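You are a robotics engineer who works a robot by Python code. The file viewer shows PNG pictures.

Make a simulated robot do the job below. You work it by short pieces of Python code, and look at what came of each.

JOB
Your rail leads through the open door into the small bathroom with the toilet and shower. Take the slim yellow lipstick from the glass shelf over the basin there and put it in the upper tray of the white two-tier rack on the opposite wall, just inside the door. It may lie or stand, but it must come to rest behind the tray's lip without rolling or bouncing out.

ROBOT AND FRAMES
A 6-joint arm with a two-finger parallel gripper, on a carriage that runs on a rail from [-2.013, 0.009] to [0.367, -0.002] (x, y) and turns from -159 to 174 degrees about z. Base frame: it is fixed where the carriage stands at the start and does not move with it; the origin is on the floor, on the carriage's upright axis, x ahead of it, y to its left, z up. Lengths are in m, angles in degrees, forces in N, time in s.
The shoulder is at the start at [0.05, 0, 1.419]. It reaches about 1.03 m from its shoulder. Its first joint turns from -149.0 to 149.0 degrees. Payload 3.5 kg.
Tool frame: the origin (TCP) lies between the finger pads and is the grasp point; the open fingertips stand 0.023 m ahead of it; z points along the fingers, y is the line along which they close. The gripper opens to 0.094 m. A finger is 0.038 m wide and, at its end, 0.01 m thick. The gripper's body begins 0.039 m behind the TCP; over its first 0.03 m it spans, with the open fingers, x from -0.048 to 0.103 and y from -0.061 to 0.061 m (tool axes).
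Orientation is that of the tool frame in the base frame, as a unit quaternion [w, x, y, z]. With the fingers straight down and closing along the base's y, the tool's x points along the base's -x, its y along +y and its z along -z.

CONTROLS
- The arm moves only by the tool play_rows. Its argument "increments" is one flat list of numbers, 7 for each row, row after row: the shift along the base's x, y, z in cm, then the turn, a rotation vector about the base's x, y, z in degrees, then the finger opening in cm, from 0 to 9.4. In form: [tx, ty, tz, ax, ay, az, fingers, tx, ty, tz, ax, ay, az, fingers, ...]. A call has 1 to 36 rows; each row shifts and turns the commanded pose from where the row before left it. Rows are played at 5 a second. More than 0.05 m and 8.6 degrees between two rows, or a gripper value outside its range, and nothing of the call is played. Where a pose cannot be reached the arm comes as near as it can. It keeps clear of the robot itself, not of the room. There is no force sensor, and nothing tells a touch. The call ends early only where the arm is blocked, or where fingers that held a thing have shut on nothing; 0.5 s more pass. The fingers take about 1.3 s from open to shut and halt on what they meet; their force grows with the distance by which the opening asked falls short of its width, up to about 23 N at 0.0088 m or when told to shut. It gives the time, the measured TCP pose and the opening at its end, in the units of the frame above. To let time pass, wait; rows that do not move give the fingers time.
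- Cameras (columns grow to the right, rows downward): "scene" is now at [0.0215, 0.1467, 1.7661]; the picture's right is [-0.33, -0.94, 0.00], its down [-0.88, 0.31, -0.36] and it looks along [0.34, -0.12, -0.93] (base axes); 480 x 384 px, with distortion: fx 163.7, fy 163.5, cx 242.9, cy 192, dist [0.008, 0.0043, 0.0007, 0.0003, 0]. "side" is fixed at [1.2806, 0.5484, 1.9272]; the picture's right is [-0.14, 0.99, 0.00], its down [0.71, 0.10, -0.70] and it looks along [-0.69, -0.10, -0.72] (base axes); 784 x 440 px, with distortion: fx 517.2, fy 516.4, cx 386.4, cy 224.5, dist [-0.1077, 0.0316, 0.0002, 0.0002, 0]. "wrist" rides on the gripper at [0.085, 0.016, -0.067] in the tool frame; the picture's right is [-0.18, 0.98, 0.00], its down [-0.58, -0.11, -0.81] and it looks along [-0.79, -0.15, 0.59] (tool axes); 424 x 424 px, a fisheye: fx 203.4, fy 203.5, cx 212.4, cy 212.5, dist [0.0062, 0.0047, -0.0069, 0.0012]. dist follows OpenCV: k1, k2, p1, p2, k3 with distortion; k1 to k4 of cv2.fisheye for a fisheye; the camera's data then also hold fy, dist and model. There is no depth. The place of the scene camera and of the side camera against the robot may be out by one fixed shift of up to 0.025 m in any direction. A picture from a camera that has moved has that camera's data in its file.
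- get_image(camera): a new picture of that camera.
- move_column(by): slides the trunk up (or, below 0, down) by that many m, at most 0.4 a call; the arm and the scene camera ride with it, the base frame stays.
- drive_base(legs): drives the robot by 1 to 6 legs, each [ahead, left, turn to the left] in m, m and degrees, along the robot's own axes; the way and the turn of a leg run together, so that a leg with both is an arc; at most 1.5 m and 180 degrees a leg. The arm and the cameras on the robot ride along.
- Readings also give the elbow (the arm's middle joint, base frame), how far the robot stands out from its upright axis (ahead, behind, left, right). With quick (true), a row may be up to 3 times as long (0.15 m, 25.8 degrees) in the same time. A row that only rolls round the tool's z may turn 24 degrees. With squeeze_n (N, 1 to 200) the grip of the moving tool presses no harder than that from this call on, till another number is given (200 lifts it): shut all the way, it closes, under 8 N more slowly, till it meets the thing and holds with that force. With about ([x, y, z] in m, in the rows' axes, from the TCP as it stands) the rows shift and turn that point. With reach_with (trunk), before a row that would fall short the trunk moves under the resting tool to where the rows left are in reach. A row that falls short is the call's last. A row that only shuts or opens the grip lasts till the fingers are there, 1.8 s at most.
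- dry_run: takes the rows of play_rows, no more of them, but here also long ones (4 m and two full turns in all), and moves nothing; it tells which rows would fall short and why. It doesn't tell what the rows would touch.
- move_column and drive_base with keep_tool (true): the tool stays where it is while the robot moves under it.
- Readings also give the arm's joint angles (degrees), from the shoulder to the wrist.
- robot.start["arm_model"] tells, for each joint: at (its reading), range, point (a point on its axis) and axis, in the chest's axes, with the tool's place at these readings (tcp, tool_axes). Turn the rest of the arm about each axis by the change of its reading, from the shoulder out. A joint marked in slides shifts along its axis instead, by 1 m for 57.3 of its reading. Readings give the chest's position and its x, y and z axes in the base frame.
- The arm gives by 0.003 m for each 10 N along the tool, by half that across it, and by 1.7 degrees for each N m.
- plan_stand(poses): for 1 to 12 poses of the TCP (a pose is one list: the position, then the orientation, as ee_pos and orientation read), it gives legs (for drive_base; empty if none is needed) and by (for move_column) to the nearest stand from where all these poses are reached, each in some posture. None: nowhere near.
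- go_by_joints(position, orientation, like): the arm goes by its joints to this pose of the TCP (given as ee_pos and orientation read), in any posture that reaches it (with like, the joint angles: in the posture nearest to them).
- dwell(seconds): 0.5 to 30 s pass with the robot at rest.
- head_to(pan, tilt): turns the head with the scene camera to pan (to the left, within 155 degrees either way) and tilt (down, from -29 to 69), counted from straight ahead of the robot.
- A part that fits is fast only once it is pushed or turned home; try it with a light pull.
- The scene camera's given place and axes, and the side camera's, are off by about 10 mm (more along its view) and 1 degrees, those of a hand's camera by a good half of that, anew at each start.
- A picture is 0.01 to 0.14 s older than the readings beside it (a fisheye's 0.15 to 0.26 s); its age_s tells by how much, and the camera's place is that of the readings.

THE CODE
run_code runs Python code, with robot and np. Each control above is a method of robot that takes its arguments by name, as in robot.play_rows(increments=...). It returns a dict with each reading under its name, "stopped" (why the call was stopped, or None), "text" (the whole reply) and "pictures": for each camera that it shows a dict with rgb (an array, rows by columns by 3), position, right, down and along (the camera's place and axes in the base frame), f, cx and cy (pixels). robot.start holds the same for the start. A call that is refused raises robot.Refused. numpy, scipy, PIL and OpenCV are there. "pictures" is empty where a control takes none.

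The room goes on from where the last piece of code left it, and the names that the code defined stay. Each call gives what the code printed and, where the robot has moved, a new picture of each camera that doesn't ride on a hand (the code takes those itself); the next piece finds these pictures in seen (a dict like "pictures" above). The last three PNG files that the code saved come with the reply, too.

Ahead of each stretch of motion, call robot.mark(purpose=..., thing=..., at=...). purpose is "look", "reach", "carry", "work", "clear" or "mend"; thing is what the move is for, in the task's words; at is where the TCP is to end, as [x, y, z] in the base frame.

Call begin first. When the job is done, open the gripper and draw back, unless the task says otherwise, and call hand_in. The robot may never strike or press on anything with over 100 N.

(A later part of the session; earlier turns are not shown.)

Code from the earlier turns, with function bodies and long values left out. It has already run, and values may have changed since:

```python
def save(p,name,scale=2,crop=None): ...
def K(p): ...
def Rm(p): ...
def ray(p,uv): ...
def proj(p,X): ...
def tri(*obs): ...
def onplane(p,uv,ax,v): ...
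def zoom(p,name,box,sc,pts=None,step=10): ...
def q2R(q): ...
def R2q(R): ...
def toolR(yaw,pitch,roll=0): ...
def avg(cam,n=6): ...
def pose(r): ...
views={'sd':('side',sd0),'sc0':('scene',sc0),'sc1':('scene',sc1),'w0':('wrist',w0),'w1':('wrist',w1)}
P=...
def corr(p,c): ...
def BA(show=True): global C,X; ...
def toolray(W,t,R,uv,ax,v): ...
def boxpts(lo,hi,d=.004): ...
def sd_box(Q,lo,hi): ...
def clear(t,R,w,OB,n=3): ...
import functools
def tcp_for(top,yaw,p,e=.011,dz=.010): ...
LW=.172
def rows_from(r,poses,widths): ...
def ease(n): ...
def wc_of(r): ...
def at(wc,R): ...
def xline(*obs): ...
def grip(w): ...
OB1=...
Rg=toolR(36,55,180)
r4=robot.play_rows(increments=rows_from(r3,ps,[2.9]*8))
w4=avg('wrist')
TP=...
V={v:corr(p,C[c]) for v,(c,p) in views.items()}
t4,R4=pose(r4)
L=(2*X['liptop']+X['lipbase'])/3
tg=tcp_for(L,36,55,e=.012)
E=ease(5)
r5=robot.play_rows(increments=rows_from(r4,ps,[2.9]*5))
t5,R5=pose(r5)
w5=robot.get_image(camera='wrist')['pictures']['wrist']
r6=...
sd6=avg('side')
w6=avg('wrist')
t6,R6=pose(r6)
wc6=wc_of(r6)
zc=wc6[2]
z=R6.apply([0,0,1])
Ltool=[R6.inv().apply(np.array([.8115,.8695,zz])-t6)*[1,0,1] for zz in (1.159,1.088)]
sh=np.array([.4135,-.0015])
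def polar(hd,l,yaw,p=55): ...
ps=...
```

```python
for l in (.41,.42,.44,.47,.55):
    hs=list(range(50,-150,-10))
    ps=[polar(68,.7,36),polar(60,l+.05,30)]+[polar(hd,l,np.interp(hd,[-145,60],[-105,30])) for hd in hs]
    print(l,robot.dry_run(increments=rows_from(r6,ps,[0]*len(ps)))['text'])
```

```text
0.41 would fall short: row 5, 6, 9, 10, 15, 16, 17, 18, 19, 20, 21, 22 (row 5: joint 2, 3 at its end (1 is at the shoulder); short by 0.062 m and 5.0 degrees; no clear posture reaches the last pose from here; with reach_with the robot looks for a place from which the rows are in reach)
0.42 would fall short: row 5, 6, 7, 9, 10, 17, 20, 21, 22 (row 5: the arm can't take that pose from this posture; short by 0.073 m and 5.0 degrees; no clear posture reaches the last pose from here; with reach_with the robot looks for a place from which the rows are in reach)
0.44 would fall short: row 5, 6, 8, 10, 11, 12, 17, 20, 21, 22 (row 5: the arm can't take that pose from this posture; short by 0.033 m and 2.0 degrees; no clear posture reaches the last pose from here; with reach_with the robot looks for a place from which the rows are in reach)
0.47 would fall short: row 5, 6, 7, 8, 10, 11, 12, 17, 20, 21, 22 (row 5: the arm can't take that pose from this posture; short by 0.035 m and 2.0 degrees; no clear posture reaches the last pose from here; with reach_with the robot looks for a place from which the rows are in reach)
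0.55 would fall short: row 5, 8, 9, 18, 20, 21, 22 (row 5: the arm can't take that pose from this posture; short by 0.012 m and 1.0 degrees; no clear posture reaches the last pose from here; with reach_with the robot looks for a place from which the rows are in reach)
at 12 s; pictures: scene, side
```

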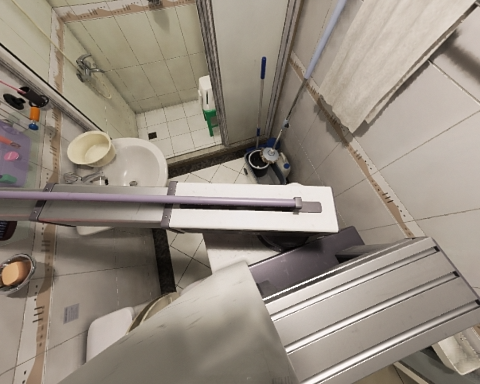

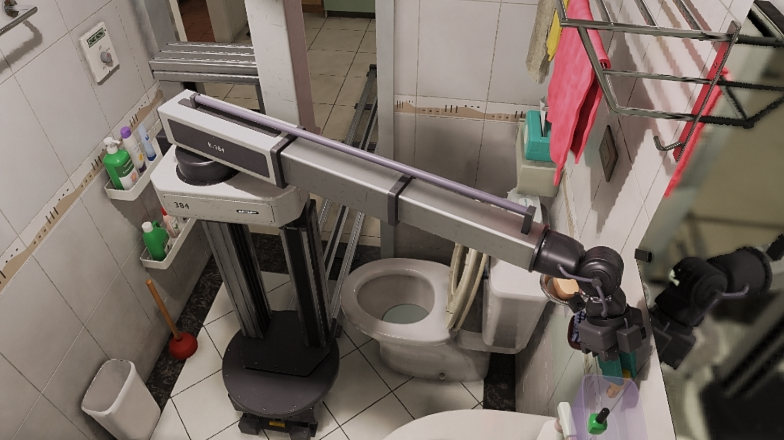

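```python
def yawf(hd): return np.interp(hd,[-145,60],[-105,30])
for l in (.43,.5):
  for step in (3,4.5):
    hs=list(np.arange(55,-150,-step))[:34]
    ps=[polar(68,.7,36),polar(60,l,30)]+[polar(hd,l,yawf(hd)) for hd in hs]
    print(l,step,hs[-1],robot.dry_run(increments=rows_from(r6,ps,[0]*len(ps)))['text'])
for hd in (40,30,20,10,0,-10,-20,-30):
    ps=[polar(68,.7,36),polar(hd,.7,yawf(hd))]
    print(hd,robot.dry_run(increments=rows_from(r6,ps,[0]*len(ps)))['text'])
```

```text
0.43 3 -44 every row is in reach
0.43 4.5 -93.5 would fall short: row 8, 9, 10, 17, 18, 19 (row 8: the arm can't take that pose from this posture; short by 0.02 m and 1.0 degrees; another posture of the arm reaches the last pose; with reach_with the robot looks for a place from which the rows are in reach)
0.5 3 -44 would fall short: row 9, 18, 19 (row 9: the arm can't take that pose from this posture; short by 0.01 m and 1.0 degrees; another posture of the arm reaches the last pose; with reach_with the robot looks for a place from which the rows are in reach)
0.5 4.5 -93.5 would fall short: row 9, 10, 11, 14, 18, 19, 20, 23, 33 (row 9: the arm can't take that pose from this posture; short by 0.033 m and 2.0 degrees; another posture of the arm reaches the last pose; with reach_with the robot looks for a place from which the rows are in reach)
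40 every row is in reach
30 every row is in reach
20 would fall short: row 2 (row 2: the arm can't take that pose from this posture; short by 0.084 m and 4.0 degrees; another posture of the arm reaches the last pose; with reach_with the robot looks for a place from which the rows are in reach)
10 would fall short: row 2 (row 2: the arm can't take that pose from this posture; short by 0.185 m and 10.0 degrees; another posture of the arm reaches the last pose; with reach_with the robot looks for a place from which the rows are in reach)
0 would fall short: row 2 (row 2: the arm can't take that pose from this posture; short by 0.321 m and 17.0 degrees; another posture of the arm reaches the last pose; with reach_with the robot looks for a place from which the rows are in reach)
-10 would fall short: row 2 (row 2: the arm can't take that pose from this posture; short by 0.421 m and 23.0 degrees; another posture of the arm reaches the last pose; with reach_with the robot looks for a place from which the rows are in reach)
-20 would fall short: row 2 (row 2: the arm can't take that pose from this posture; short by 0.52 m and 29.0 degrees; another posture of the arm reaches the last pose; with reach_with the robot looks for a place from which the rows are in reach)
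-30 would fall short: row 2 (row 2: the arm can't take that pose from this posture; short by 0.616 m and 35.0 degrees; another posture of the arm reaches the last pose; with reach_with the robot looks for a place from which the rows are in reach)
at 12 s; pictures: scene, side
```

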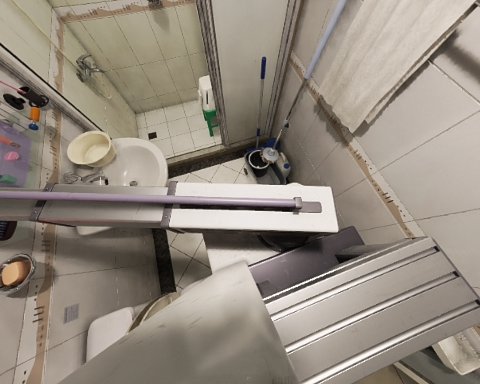

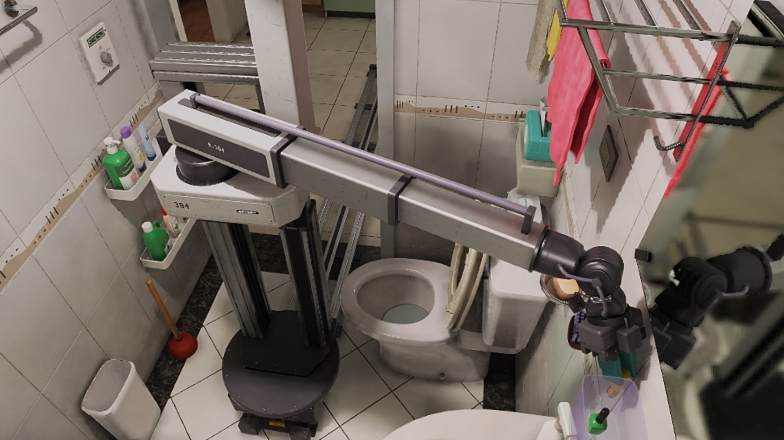

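```python
from scipy.interpolate import PchipInterpolator
ax=Ltool[1]-Ltool[0];axn=ax/np.linalg.norm(ax);e1=np.array([0,1.,0]);e2=np.cross(axn,e1)
LP=np.array([Ltool[0]+ax*u+.0097*(np.cos(a)*e1+np.sin(a)*e2) for u in np.linspace(0,1,12) for a in np.linspace(0,6.28,16)])
GR=functools.lru_cache(None)(lambda w:dict(grip(w),lipst=LP))
def P4(x,y,yaw,p): return (np.array([x,y,zc-LW*np.sin(np.radians(p))]),toolR(yaw,p,180))
def pol4(hd,l,yaw,p=55): t,_=polar(hd,l,yaw,p);return (t[0],t[1],yaw,p)
def yawf(hd): return np.interp(hd,[-106,62],[-92,33])
K1=[(.7975,.8565,37,52.8),(.794,.851,37,50),(.788,.841,37,47.5),(.781,.824,37,47),(.775,.799,37,47),(.770,.766,37,47),(.767,.726,37,47.5),(.766,.682,37,49),(.768,.636,37,50.5),(.773,.589,36.5,52),(.780,.542,35,53.5),(.789,.496,33,54.5),(.800,.450,31,55),(.813,.405,28,55),(.829,.361,25,55),(.849,.320,21,55),(.870,.284,16.5,55)]
for k in K1:
    t,R=P4(*k);w_=t-R.apply([0,0,LW]);print(np.round(t,3),round(np.degrees(np.arctan2(w_[1]-sh[1],w_[0]-sh[0])),1),round(np.hypot(*(w_[:2]-sh)),3),clear(t,R,.0193,OB1,3) if t[1]>.7 else '')
H=list(np.arange(32,-23,-2.9))
print([np.round(pol4(hd,.43,yawf(hd)),3) for hd in H[:3]])
ps1=[P4(*k) for k in K1]+[polar(hd,np.interp(hd,[-20,32],[.42,.434]),yawf(hd)) for hd in H]
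rows=rows_from(r6,ps1,[0]*len(ps1));A=np.array(rows).reshape(-1,7);print(len(A),np.linalg.norm(A[:,:3],axis=1).round(1),np.linalg.norm(A[:,3:6],axis=1).round(1))
print(robot.dry_run(increments=rows)['text'])
```

```text
[0.798 0.856 1.163] 69.3 0.85 [(0.001, 'lipst', 'shelf'), (0.007, 'fing', 'box'), (0.012, 'body', 'wall')]
[0.794 0.851 1.168] 69.6 0.839 [(0.007, 'lipst', 'shelf'), (0.01, 'fing', 'box'), (0.015, 'body', 'mirror')]
[0.788 0.841 1.173] 70.0 0.822 [(0.012, 'lipst', 'shelf'), (0.016, 'fing', 'box'), (0.02, 'cam', 'brush')]
[0.781 0.824 1.174] 70.1 0.803 [(0.014, 'lipst', 'shelf'), (0.023, 'cam', 'brush'), (0.023, 'fing', 'box')]
[0.775 0.799 1.174] 69.9 0.777 [(0.014, 'lipst', 'shelf'), (0.029, 'fing', 'box'), (0.032, 'fing', 'brush')]
[0.77  0.766 1.174] 69.3 0.745 [(0.014, 'lipst', 'shelf'), (0.028, 'fing', 'brush'), (0.038, 'fing', 'box')]
[0.767 0.726 1.173] 68.4 0.707 [(0.024, 'lipst', 'shelf'), (0.053, 'fing', 'brush'), (0.057, 'lipst', 'box')]
[0.766 0.682 1.17 ] 66.9 0.669 
[0.768 0.636 1.167] 65.0 0.631 
[0.773 0.589 1.164] 62.5 0.595 
[0.78  0.542 1.161] 59.8 0.561 
[0.789 0.496 1.16 ] 56.6 0.531 
[0.8   0.45  1.159] 53.0 0.502 
[0.813 0.405 1.159] 49.1 0.477 
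[0.829 0.361 1.159] 44.5 0.457 
[0.849 0.32  1.159] 39.8 0.447 
[0.87  0.284 1.159] 35.4 0.444 
[array([ 0.875,  0.245, 10.679, 55.   ]), array([ 0.887,  0.222,  8.521, 55.   ]), array([ 0.897,  0.199,  6.363, 55.   ])]
36 [0.4 0.8 1.3 1.8 2.6 3.3 4.  4.4 4.6 4.7 4.8 4.7 4.7 4.7 4.7 4.6 4.2 3.8
 2.6 2.5 2.5 2.5 2.5 2.5 2.5 2.5 2.5 2.5 2.5 2.5 2.5 2.5 2.5 2.5 2.5 2.5] [1.6 2.8 2.5 0.5 0.  0.  0.5 1.5 1.5 1.6 2.1 2.2 2.1 3.  3.  4.  4.5 5.8
 2.2 2.2 2.2 2.2 2.2 2.2 2.2 2.2 2.2 2.2 2.2 2.2 2.2 2.2 2.2 2.2 2.2 2.2]
would fall short: row 16, 20, 32, 33, 34, 35, 36 (row 16: the arm can't take that pose from this posture; short by 0.034 m and 3.0 degrees; another posture of the arm reaches the last pose; with reach_with the robot looks for a place from which the rows are in reach)
at 12 s; pictures: scene, side
```

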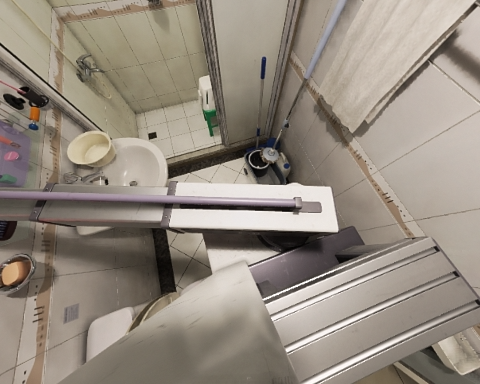

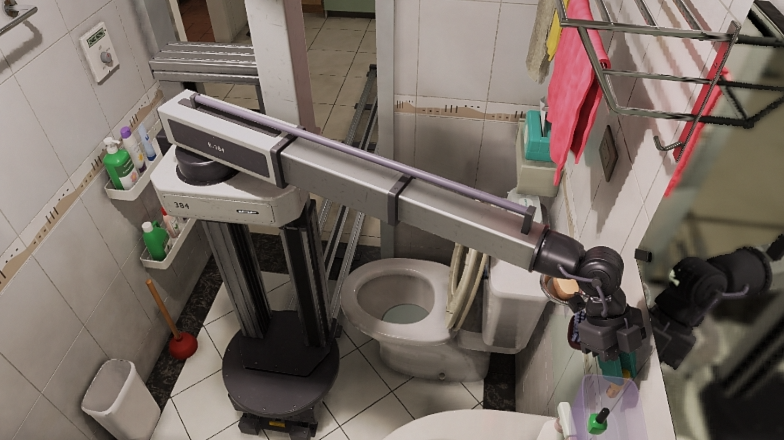

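```python
end=pol4(52,.425,26);print(np.round(end,3))
K1=[(.7972,.856,37,52.5),(.794,.851,37,50),(.788,.841,37,47.5),(.781,.824,37,47),(.775,.799,37,47),(.770,.766,37,47),(.766,.726,37,47.5),(.763,.682,36.5,48.5),(.761,.636,36,50),(.760,.589,35,51.5),(.760,.542,33.5,53),(.760,.497,31.8,54),(.761,.456,30,54.7),(.762,.422,28.3,55),(.763,.397,27,55),(.7635,.382,26.3,55),end]
rows=rows_from(r6,[P4(*k) for k in K1],[0]*len(K1))
d=robot.dry_run(increments=rows)['text'];print(d)
if d.startswith('every'):
    robot.mark(purpose='carry',thing='slim yellow lipstick',at=[-0.19,-0.512,0.847])
    r7=robot.play_rows(increments=rows);print(r7['text'])
    sd7=avg('side');w7=avg('wrist');sc7=avg('scene')
    zoom(sd7,'a.png',(520,240,700,440),4)
    zoom(w7,'c.png',(130,80,300,250),5)
    zoom(sc7,'b.png',(0,0,480,384),3,step=20)
```

```text
[ 0.764  0.377 26.    55.   ]
every row is in reach
clock: 16.4
ee_pos: [0.7655, 0.38, 1.158]
orientation: [0.286, -0.211, 0.932, 0.063]
width: 0.0192
joint angles: [-52.0, 0.0, 0.8, 0.8, -17.2, -59.9, 31.3]
elbow: [0.6153, 0.2555, 1.301]
joints allow a turn about the tool's z of: [0.0, 0.0]
trunk travel left (down, up): [-0.824, 0.146]
robot x, y, heading: [0.3625, -0.0047, 0.1]
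stands out: [0.436, 2.588, 0.423, 0.218]
chest position: [0.3649, -0.0016, 1.299]
chest axes: [[1.0, 0.0031, 0.0], [-0.0031, 1.0, 0.0], [0.0, 0.0, 1.0]]
head pan, tilt: [-19.3, 68.8]
at 16 s; pictures: scene, side, a.png, c.png, b.png
```

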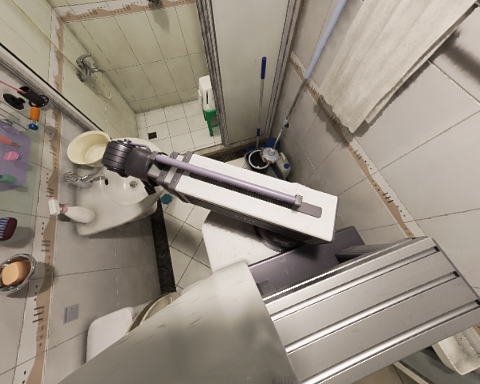

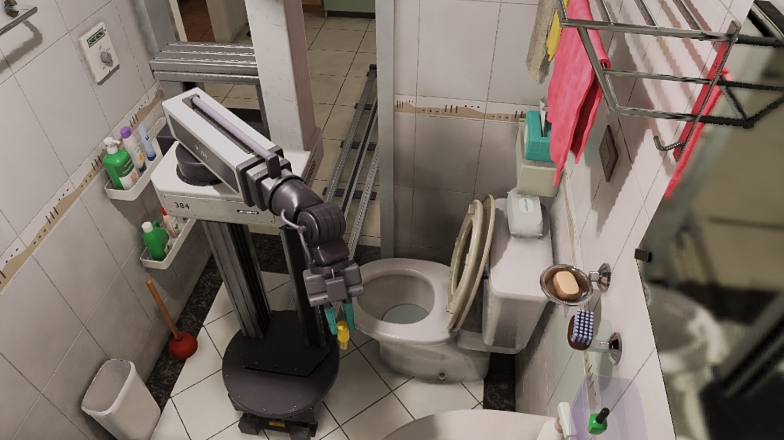

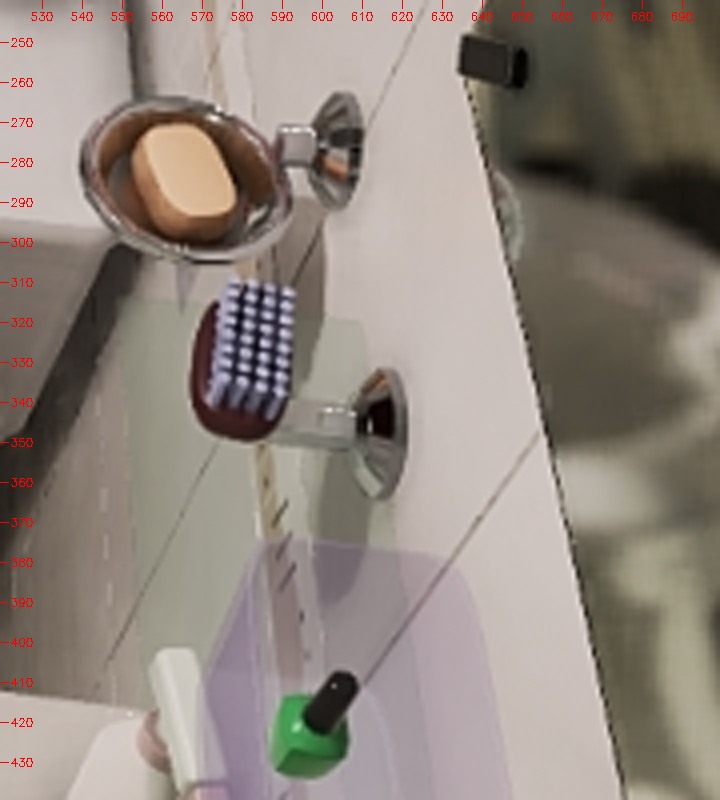

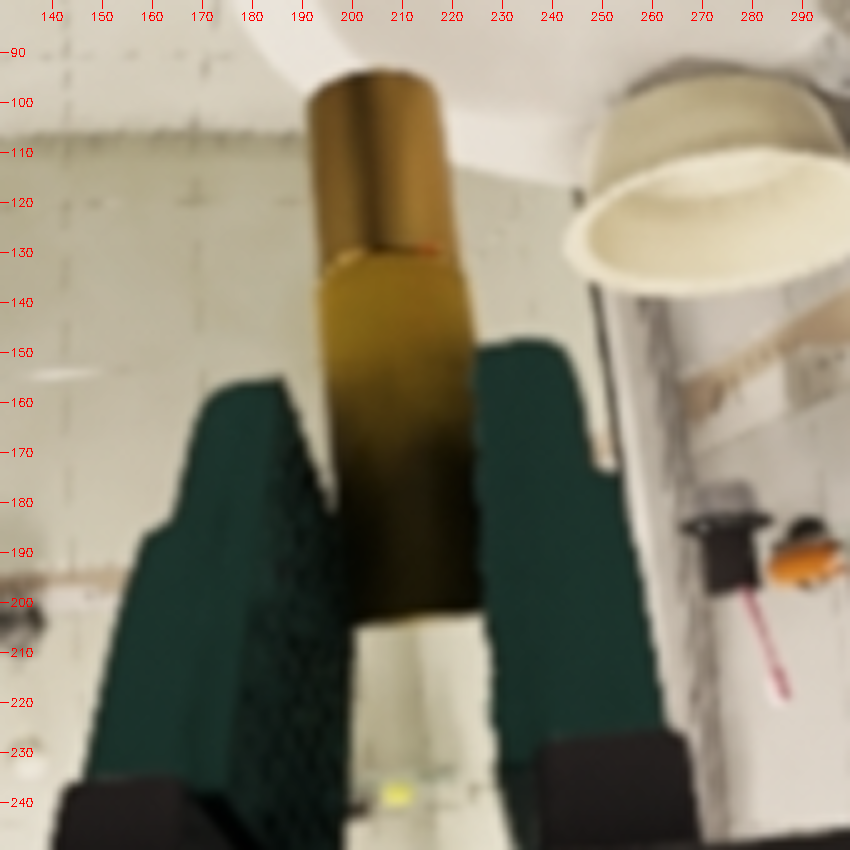

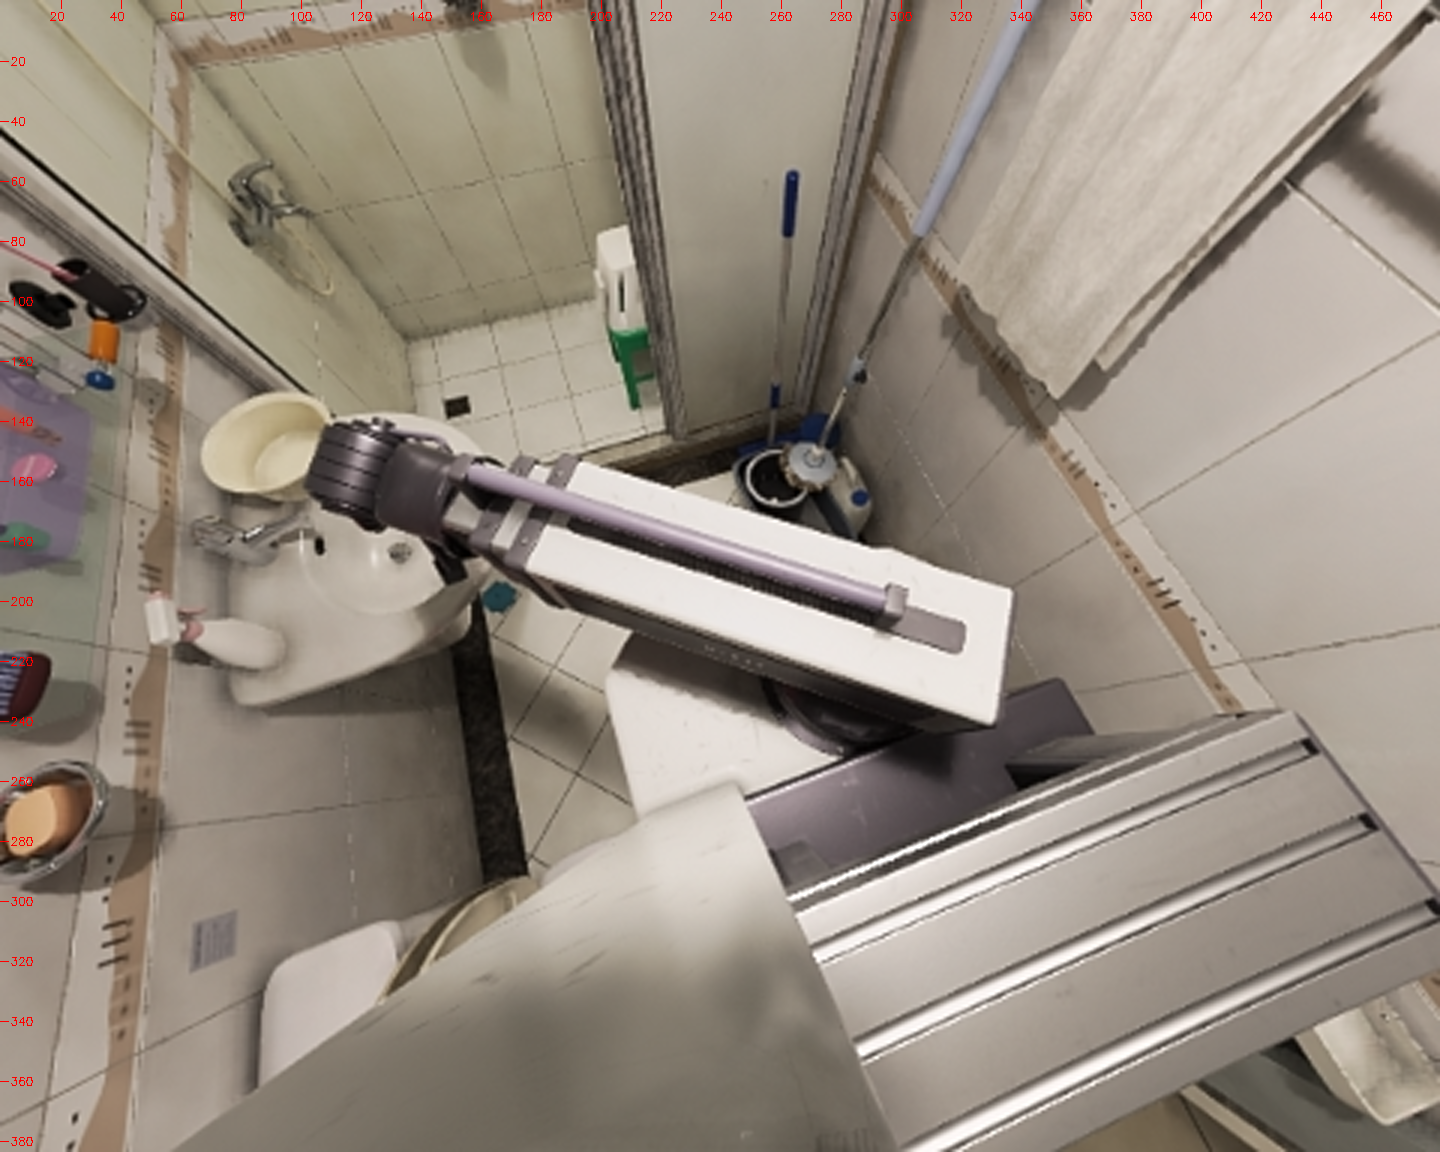

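```python
print('jamb',onplane(V['sd'],(381,256),2,0))
ta,Ra=polar(-42,.41,-38,54.5);tb,Rb=polar(-105,.407,-90,54.5)
try:
    r8=robot.go_by_joints(position=ta.tolist(),orientation=R2q(Ra),like=[42,0,.3,.3,3,-55,-5]);print(r8['text'])
    if r8['stopped'] is None and r8['width']>.015:
        r9=robot.go_by_joints(position=tb.tolist(),orientation=R2q(Rb),like=[105,0,.2,.2,10,-56,-18]);print(r9['text'])
except robot.Refused as e: print('refused',e)
sd9=avg('side');w9=avg('wrist');sc9=avg('scene')
zoom(w9,'b.png',(0,0,424,424),3,step=20)
zoom(sd9,'a.png',(0,0,260,240),5,step=20)
```

```text
jamb [-0.3844  0.2606  0.    ]
clock: 20.1
ee_pos: [0.7963, -0.3382, 1.1588]
orientation: [0.289, 0.312, 0.9, -0.098]
width: 0.0192
joint angles: [42.3, 0.0, 0.3, 0.3, 3.2, -54.6, -5.1]
elbow: [0.6434, -0.2087, 1.2959]
trunk travel left (down, up): [-0.824, 0.146]
robot x, y, heading: [0.3625, -0.0047, 0.1]
stands out: [0.466, 2.588, 0.239, 0.375]
chest position: [0.3638, -0.0011, 1.2976]
chest axes: [[1.0, 0.0032, 0.0], [-0.0032, 1.0, 0.0], [0.0, 0.0, 1.0]]
head pan, tilt: [-19.3, 68.8]
clock: 22.8
ee_pos: [0.3082, -0.4953, 1.1592]
orientation: [0.216, 0.673, 0.674, -0.215]
width: 0.0192
joint angles: [105.3, 0.0, 0.2, 0.2, 10.6, -55.9, -18.5]
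elbow: [0.3344, -0.3017, 1.2984]
trunk travel left (down, up): [-0.824, 0.146]
robot x, y, heading: [0.3625, -0.0047, 0.1]
stands out: [0.218, 2.588, 0.239, 0.522]
chest position: [0.3633, -0.002, 1.3003]
chest axes: [[1.0, 0.0032, 0.0], [-0.0032, 1.0, -0.0001], [0.0, 0.0001, 1.0]]
head pan, tilt: [-19.3, 68.8]
at 23 s; pictures: scene, side, b.png, a.png
```

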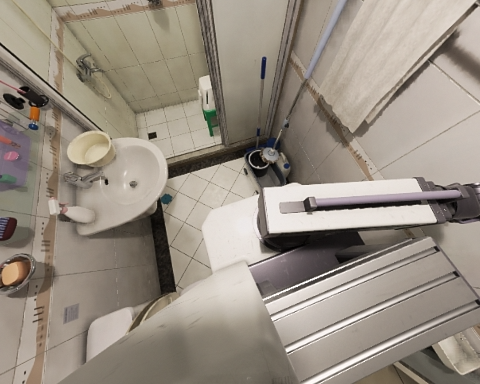

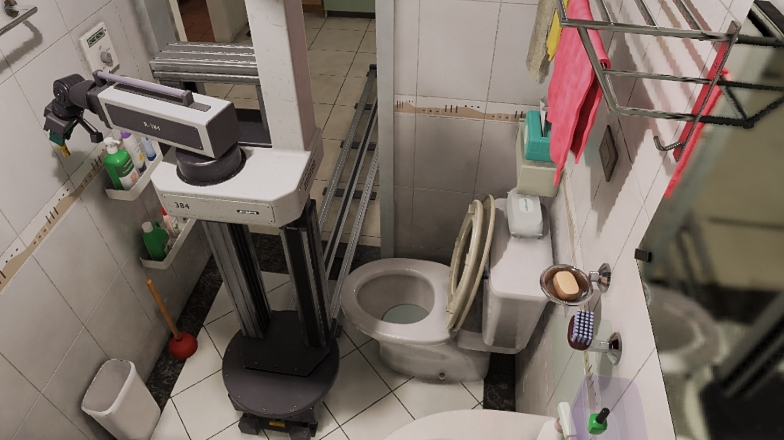

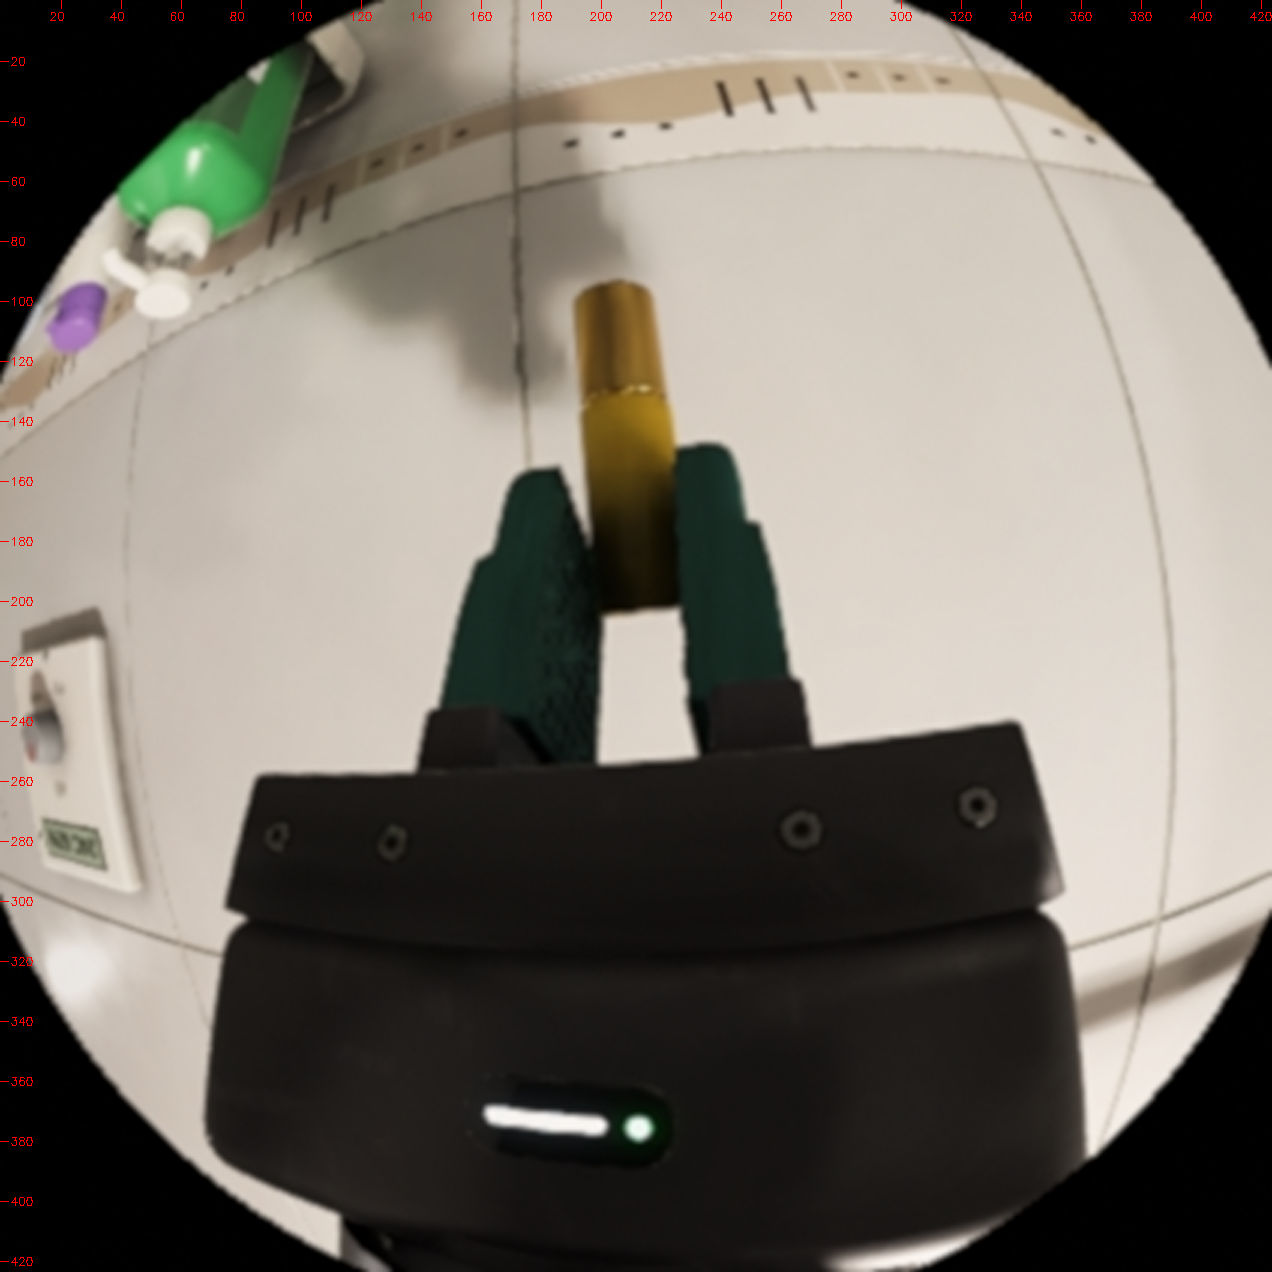

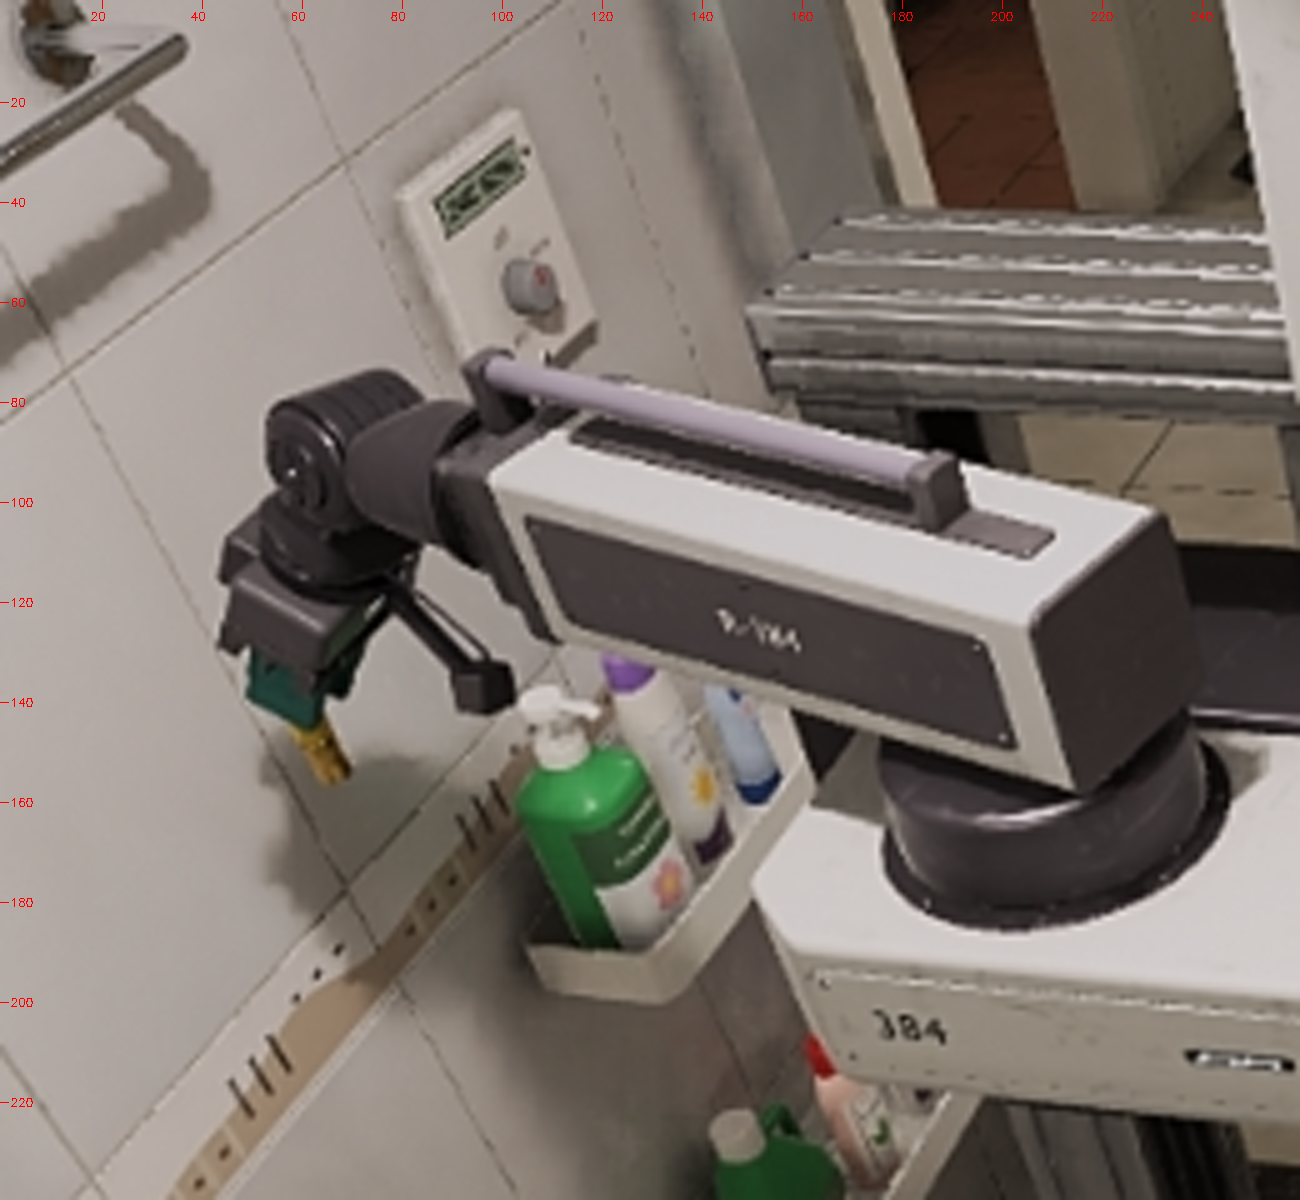

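```python
views['w9']=('wrist',w9)
P['wx1']=dict(w9=(171.7,63.3),sd=(68.5,177.5));P['wx2']=dict(w9=(61,313.3),sd=(68.7,31.7));P['wd1']=dict(w9=(190,47.3),sd=(67.3,189.3));P['wd3']=dict(w9=(221.3,41.3),sd=(58.8,199))
P['pump']['w9']=(53.7,99.3);P['purplecap']['w9']=(23.5,110.5)
P['knob']=dict(w9=(9.7,249.5),sd=(107.7,54.5),sc0=(434.5,209))
P['plate']=dict(w9=(43,296.5),sd=(81,37.5))
TP+=[('sd',r9,tuple(Ltool[1]),(67,153.7))]
BA(False)
for k in('wx1','wx2','wd1','wd3','pump','purplecap','knob','plate','trayFR','trayBR','dot1','tubetopb'):print(k,X[k].round(4))
print(C)
V={v:corr(p,C[c]) for v,(c,p) in views.items()}
t9,R9=pose(r9);print({k:(t9+R9.apply(Q))[:,1].min().round(3) for k,Q in GR(.0193).items()})
```

```text
wx1 [ 0.2548 -0.6079  0.9466]
wx2 [ 0.0099 -0.6007  1.306 ]
wd1 [ 0.2833 -0.6055  0.9235]
wd3 [ 0.3286 -0.6051  0.9238]
pump [ 0.1063 -0.5377  0.9914]
purplecap [ 0.018  -0.5356  0.9698]
knob [-0.0777 -0.5661  1.1894]
plate [-0.018  -0.5891  1.2748]
trayFR [-0.2772 -0.499   0.8168]
trayBR [-0.277  -0.5939  0.8163]
dot1 [-0.1885 -0.597   0.9271]
tubetopb [-0.0838 -0.5403  0.9249]
{'side': array([-4.99844323e-03, -2.99430351e-03,  2.49494717e-03,  8.52530834e-03,
       -7.07842729e-03,  9.75089665e-05]), 'scene': array([ 0.01588174,  0.0094775 , -0.00513288, -0.01003218,  0.00618553,
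       -0.00036625]), 'wrist': array([ 0.00207933,  0.00012142,  0.00337947, -0.00302228, -0.00708706,
       -0.00352257])}
{'fing': np.float64(-0.523), 'body': np.float64(-0.491), 'sbox': np.float64(-0.506), 'cam': np.float64(-0.437), 'wrist': np.float64(-0.473), 'lipst': np.float64(-0.522)}
at 23 s; pictures: none, as the robot has not moved
```

```python
robot.mark(purpose='carry',thing='slim yellow lipstick',at=[-0.185,-0.532,0.845])
r10=robot.drive_base(legs=[[-0.487,0,0]]);print(r10['text'])
sd10=avg('side');w10=avg('wrist');sc10=avg('scene')
zoom(w10,'b.png',(0,0,424,424),3,step=20)
zoom(sd10,'a.png',(60,0,260,220),5,step=20)
zoom(sc10,'c.png',(280,100,480,300),5,step=20)
```

```text
clock: 25.9
ee_pos: [-0.167, -0.4934, 1.1588]
orientation: [0.215, 0.672, 0.676, -0.214]
width: 0.0192
joint angles: [105.3, 0.0, 0.2, 0.2, 10.5, -55.9, -18.4]
elbow: [-0.1401, -0.2975, 1.2973]
trunk travel left (down, up): [-0.824, 0.146]
robot x, y, heading: [-0.1128, 0.0021, 0.4]
stands out: [0.691, 2.111, 0.239, 0.522]
chest position: [-0.1134, -0.0007, 1.2989]
chest axes: [[1.0, 0.0063, 0.0004], [-0.0063, 1.0, 0.0], [-0.0004, 0.0, 1.0]]
head pan, tilt: [-19.3, 68.8]
at 26 s; pictures: scene, side, b.png, a.png, c.png
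```

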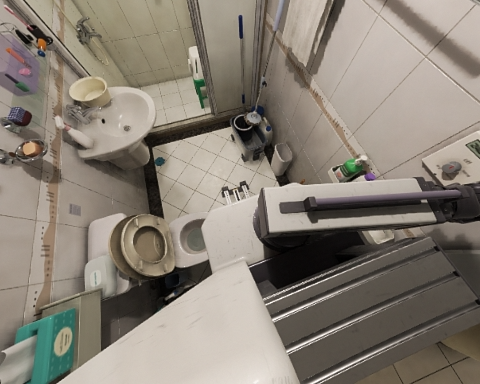

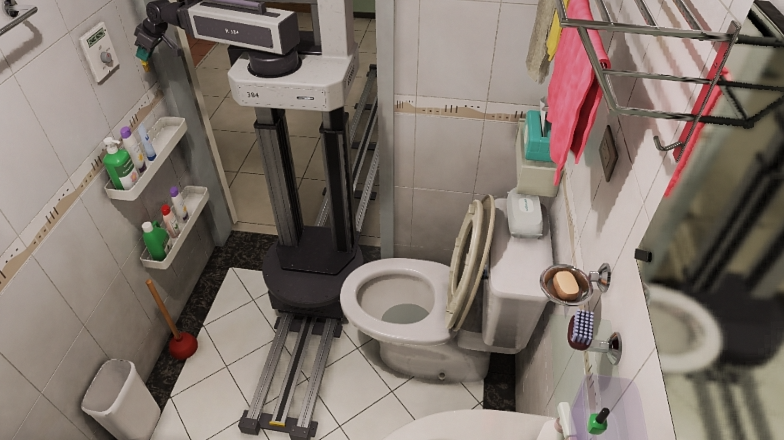

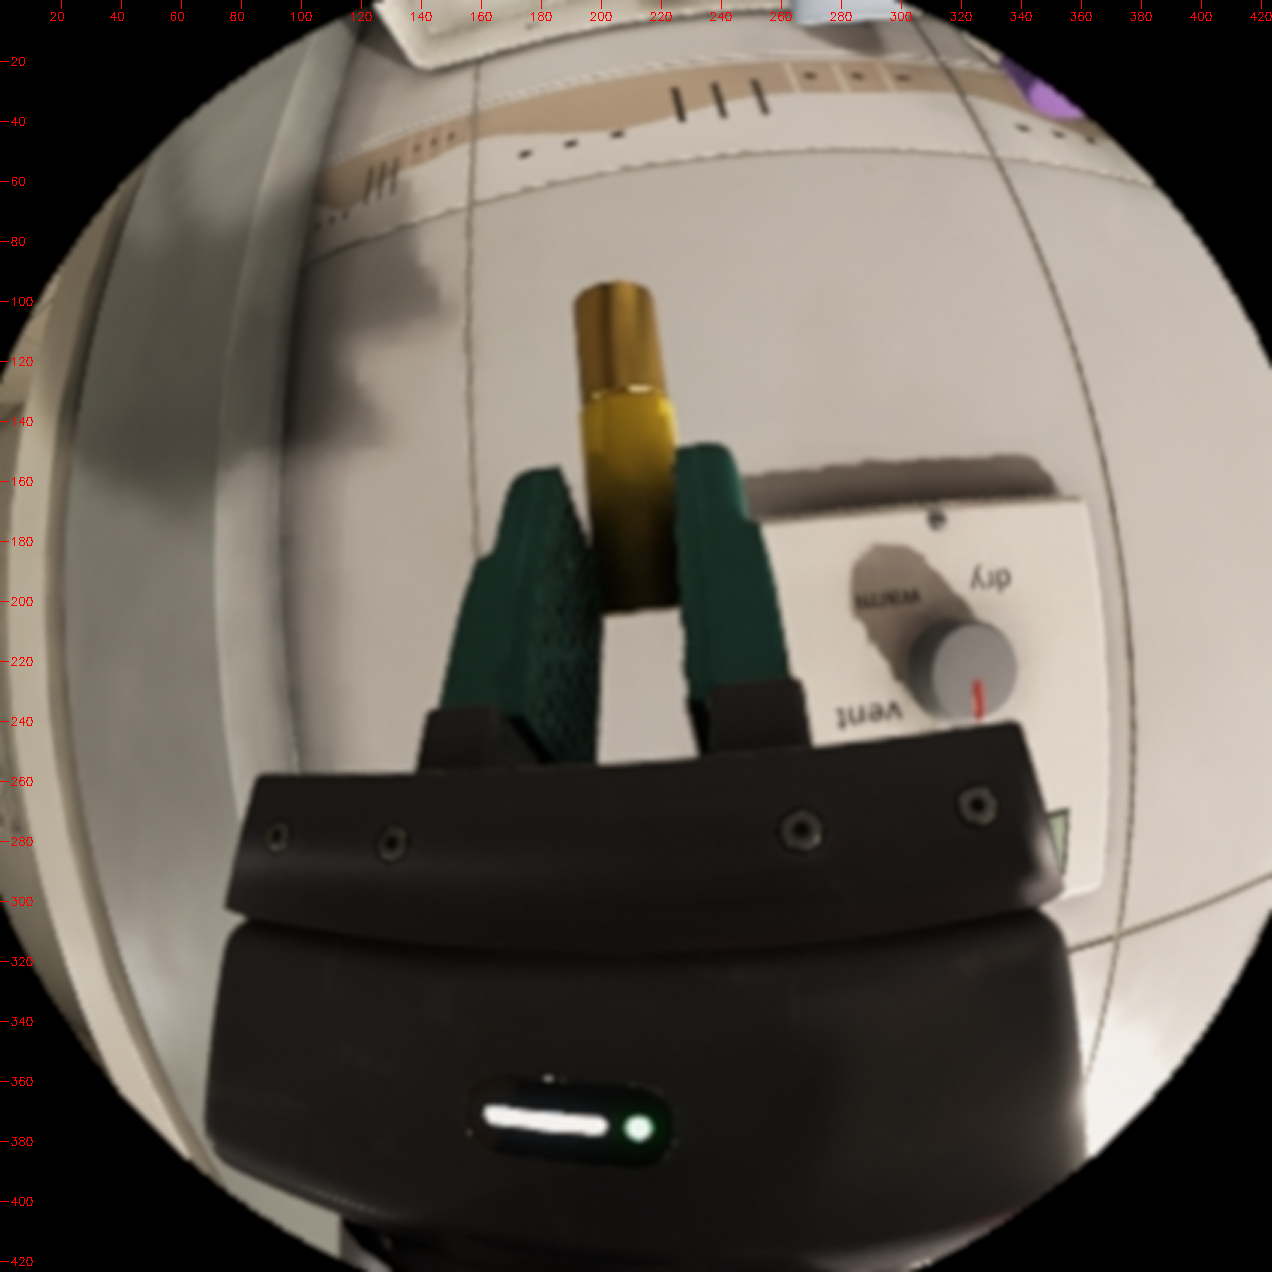

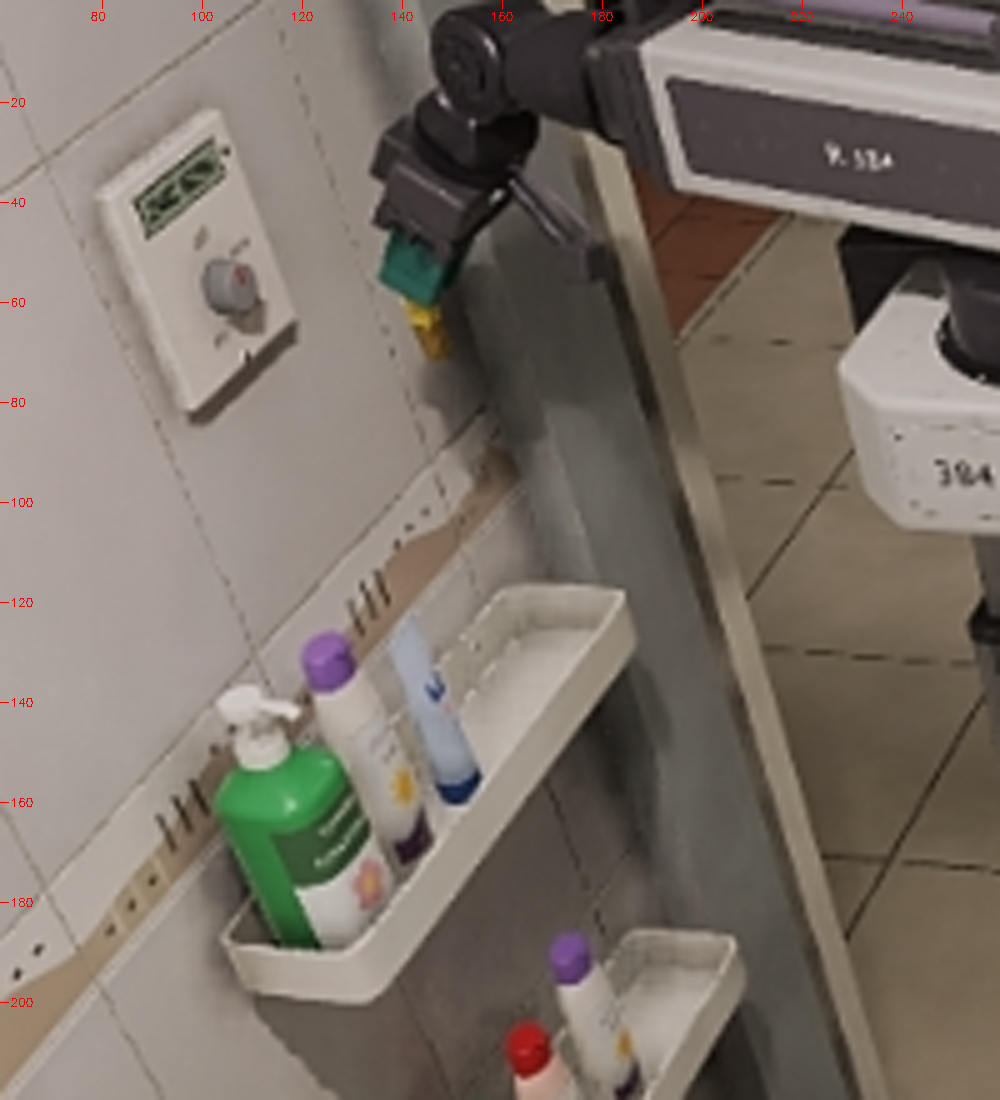

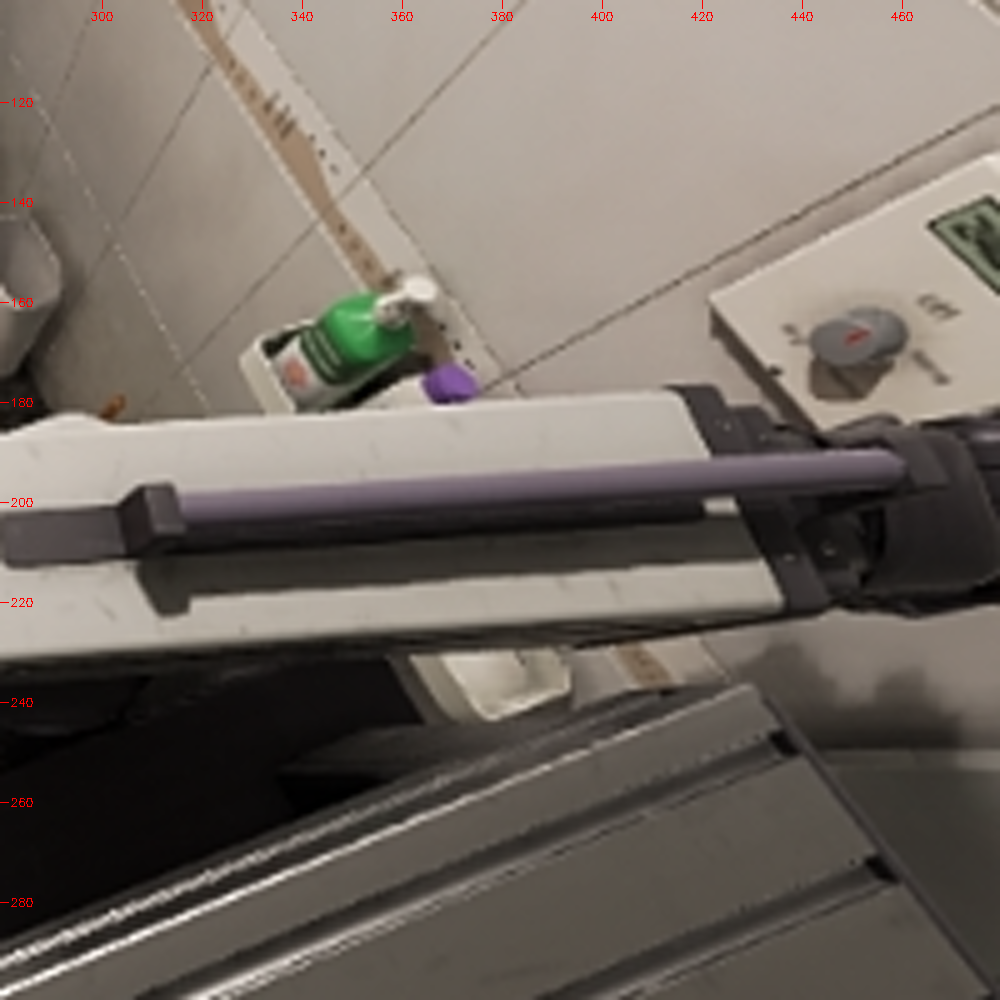

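```python
views['w10']=('wrist',w10);views['sc10']=('scene',sc10)
P['trayBR']['w10']=(141.5,22);P['dot1']['w10']=(190,47.3);P['dot2']['w10']=(174.7,50.7);P['wx2']['w10']=(372,311.5);P['purplecap']['w10']=(352,33)
P['trayFR']['sc10']=(378,243.3);P['trayBR']['sc10']=(393.3,237);P['pump']['sc10']=(363.7,157.3);P['wx1']['sc10']=(351.7,135);P['wd1']['sc10']=(346.3,133);P['wd3']['sc10']=(342,126.7)
P['tubetopb']['w10']=(266,8.5)
TP+=[('sd',r10,tuple(Ltool[1]),(147.3,70.3))]
BA(False)
for k in('wx1','wx2','trayFR','trayBR','dot1','dot2','tubetopb'):print(k,X[k].round(4))
if X['trayFR'][2]<.828 and X['tubetopb'][0]>-.1:
    r11=robot.move_column(by=-0.245);print(r11['text'])
    sd11=avg('side');w11=avg('wrist');sc11=avg('scene')
    zoom(w11,'b.png',(0,0,424,424),3,proj(corr(w11,C['wrist']),[X[k] for k in('trayFR','trayBR','dot1','dot2','tubetopb')]),step=20)
    zoom(sd11,'a.png',(100,40,240,180),7)
    zoom(w11,'c.png',(30,0,370,200),4,step=20)
```

```text
wx1 [ 0.2556 -0.6054  0.9483]
wx2 [ 0.0088 -0.6006  1.3077]
trayFR [-0.2769 -0.4998  0.8199]
trayBR [-0.2718 -0.5915  0.8224]
dot1 [-0.1911 -0.5993  0.9267]
dot2 [-0.2133 -0.5976  0.928 ]
tubetopb [-0.0853 -0.5447  0.9261]
clock: 29.2
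ee_pos: [-0.1673, -0.4932, 0.9142]
orientation: [0.215, 0.672, 0.676, -0.214]
width: 0.0192
joint angles: [105.2, 0.0, 0.2, 0.2, 10.5, -56.1, -18.3]
elbow: [-0.1419, -0.2959, 1.0539]
trunk travel left (down, up): [-0.579, 0.391]
robot x, y, heading: [-0.1132, 0.0021, 0.4]
stands out: [0.692, 2.111, 0.239, 0.522]
chest position: [-0.1136, 0.0001, 1.0547]
chest axes: [[1.0, 0.0063, 0.0], [-0.0063, 1.0, 0.0], [0.0, 0.0, 1.0]]
head pan, tilt: [-19.3, 68.8]
at 29 s; pictures: scene, side, b.png, a.png, c.png
```

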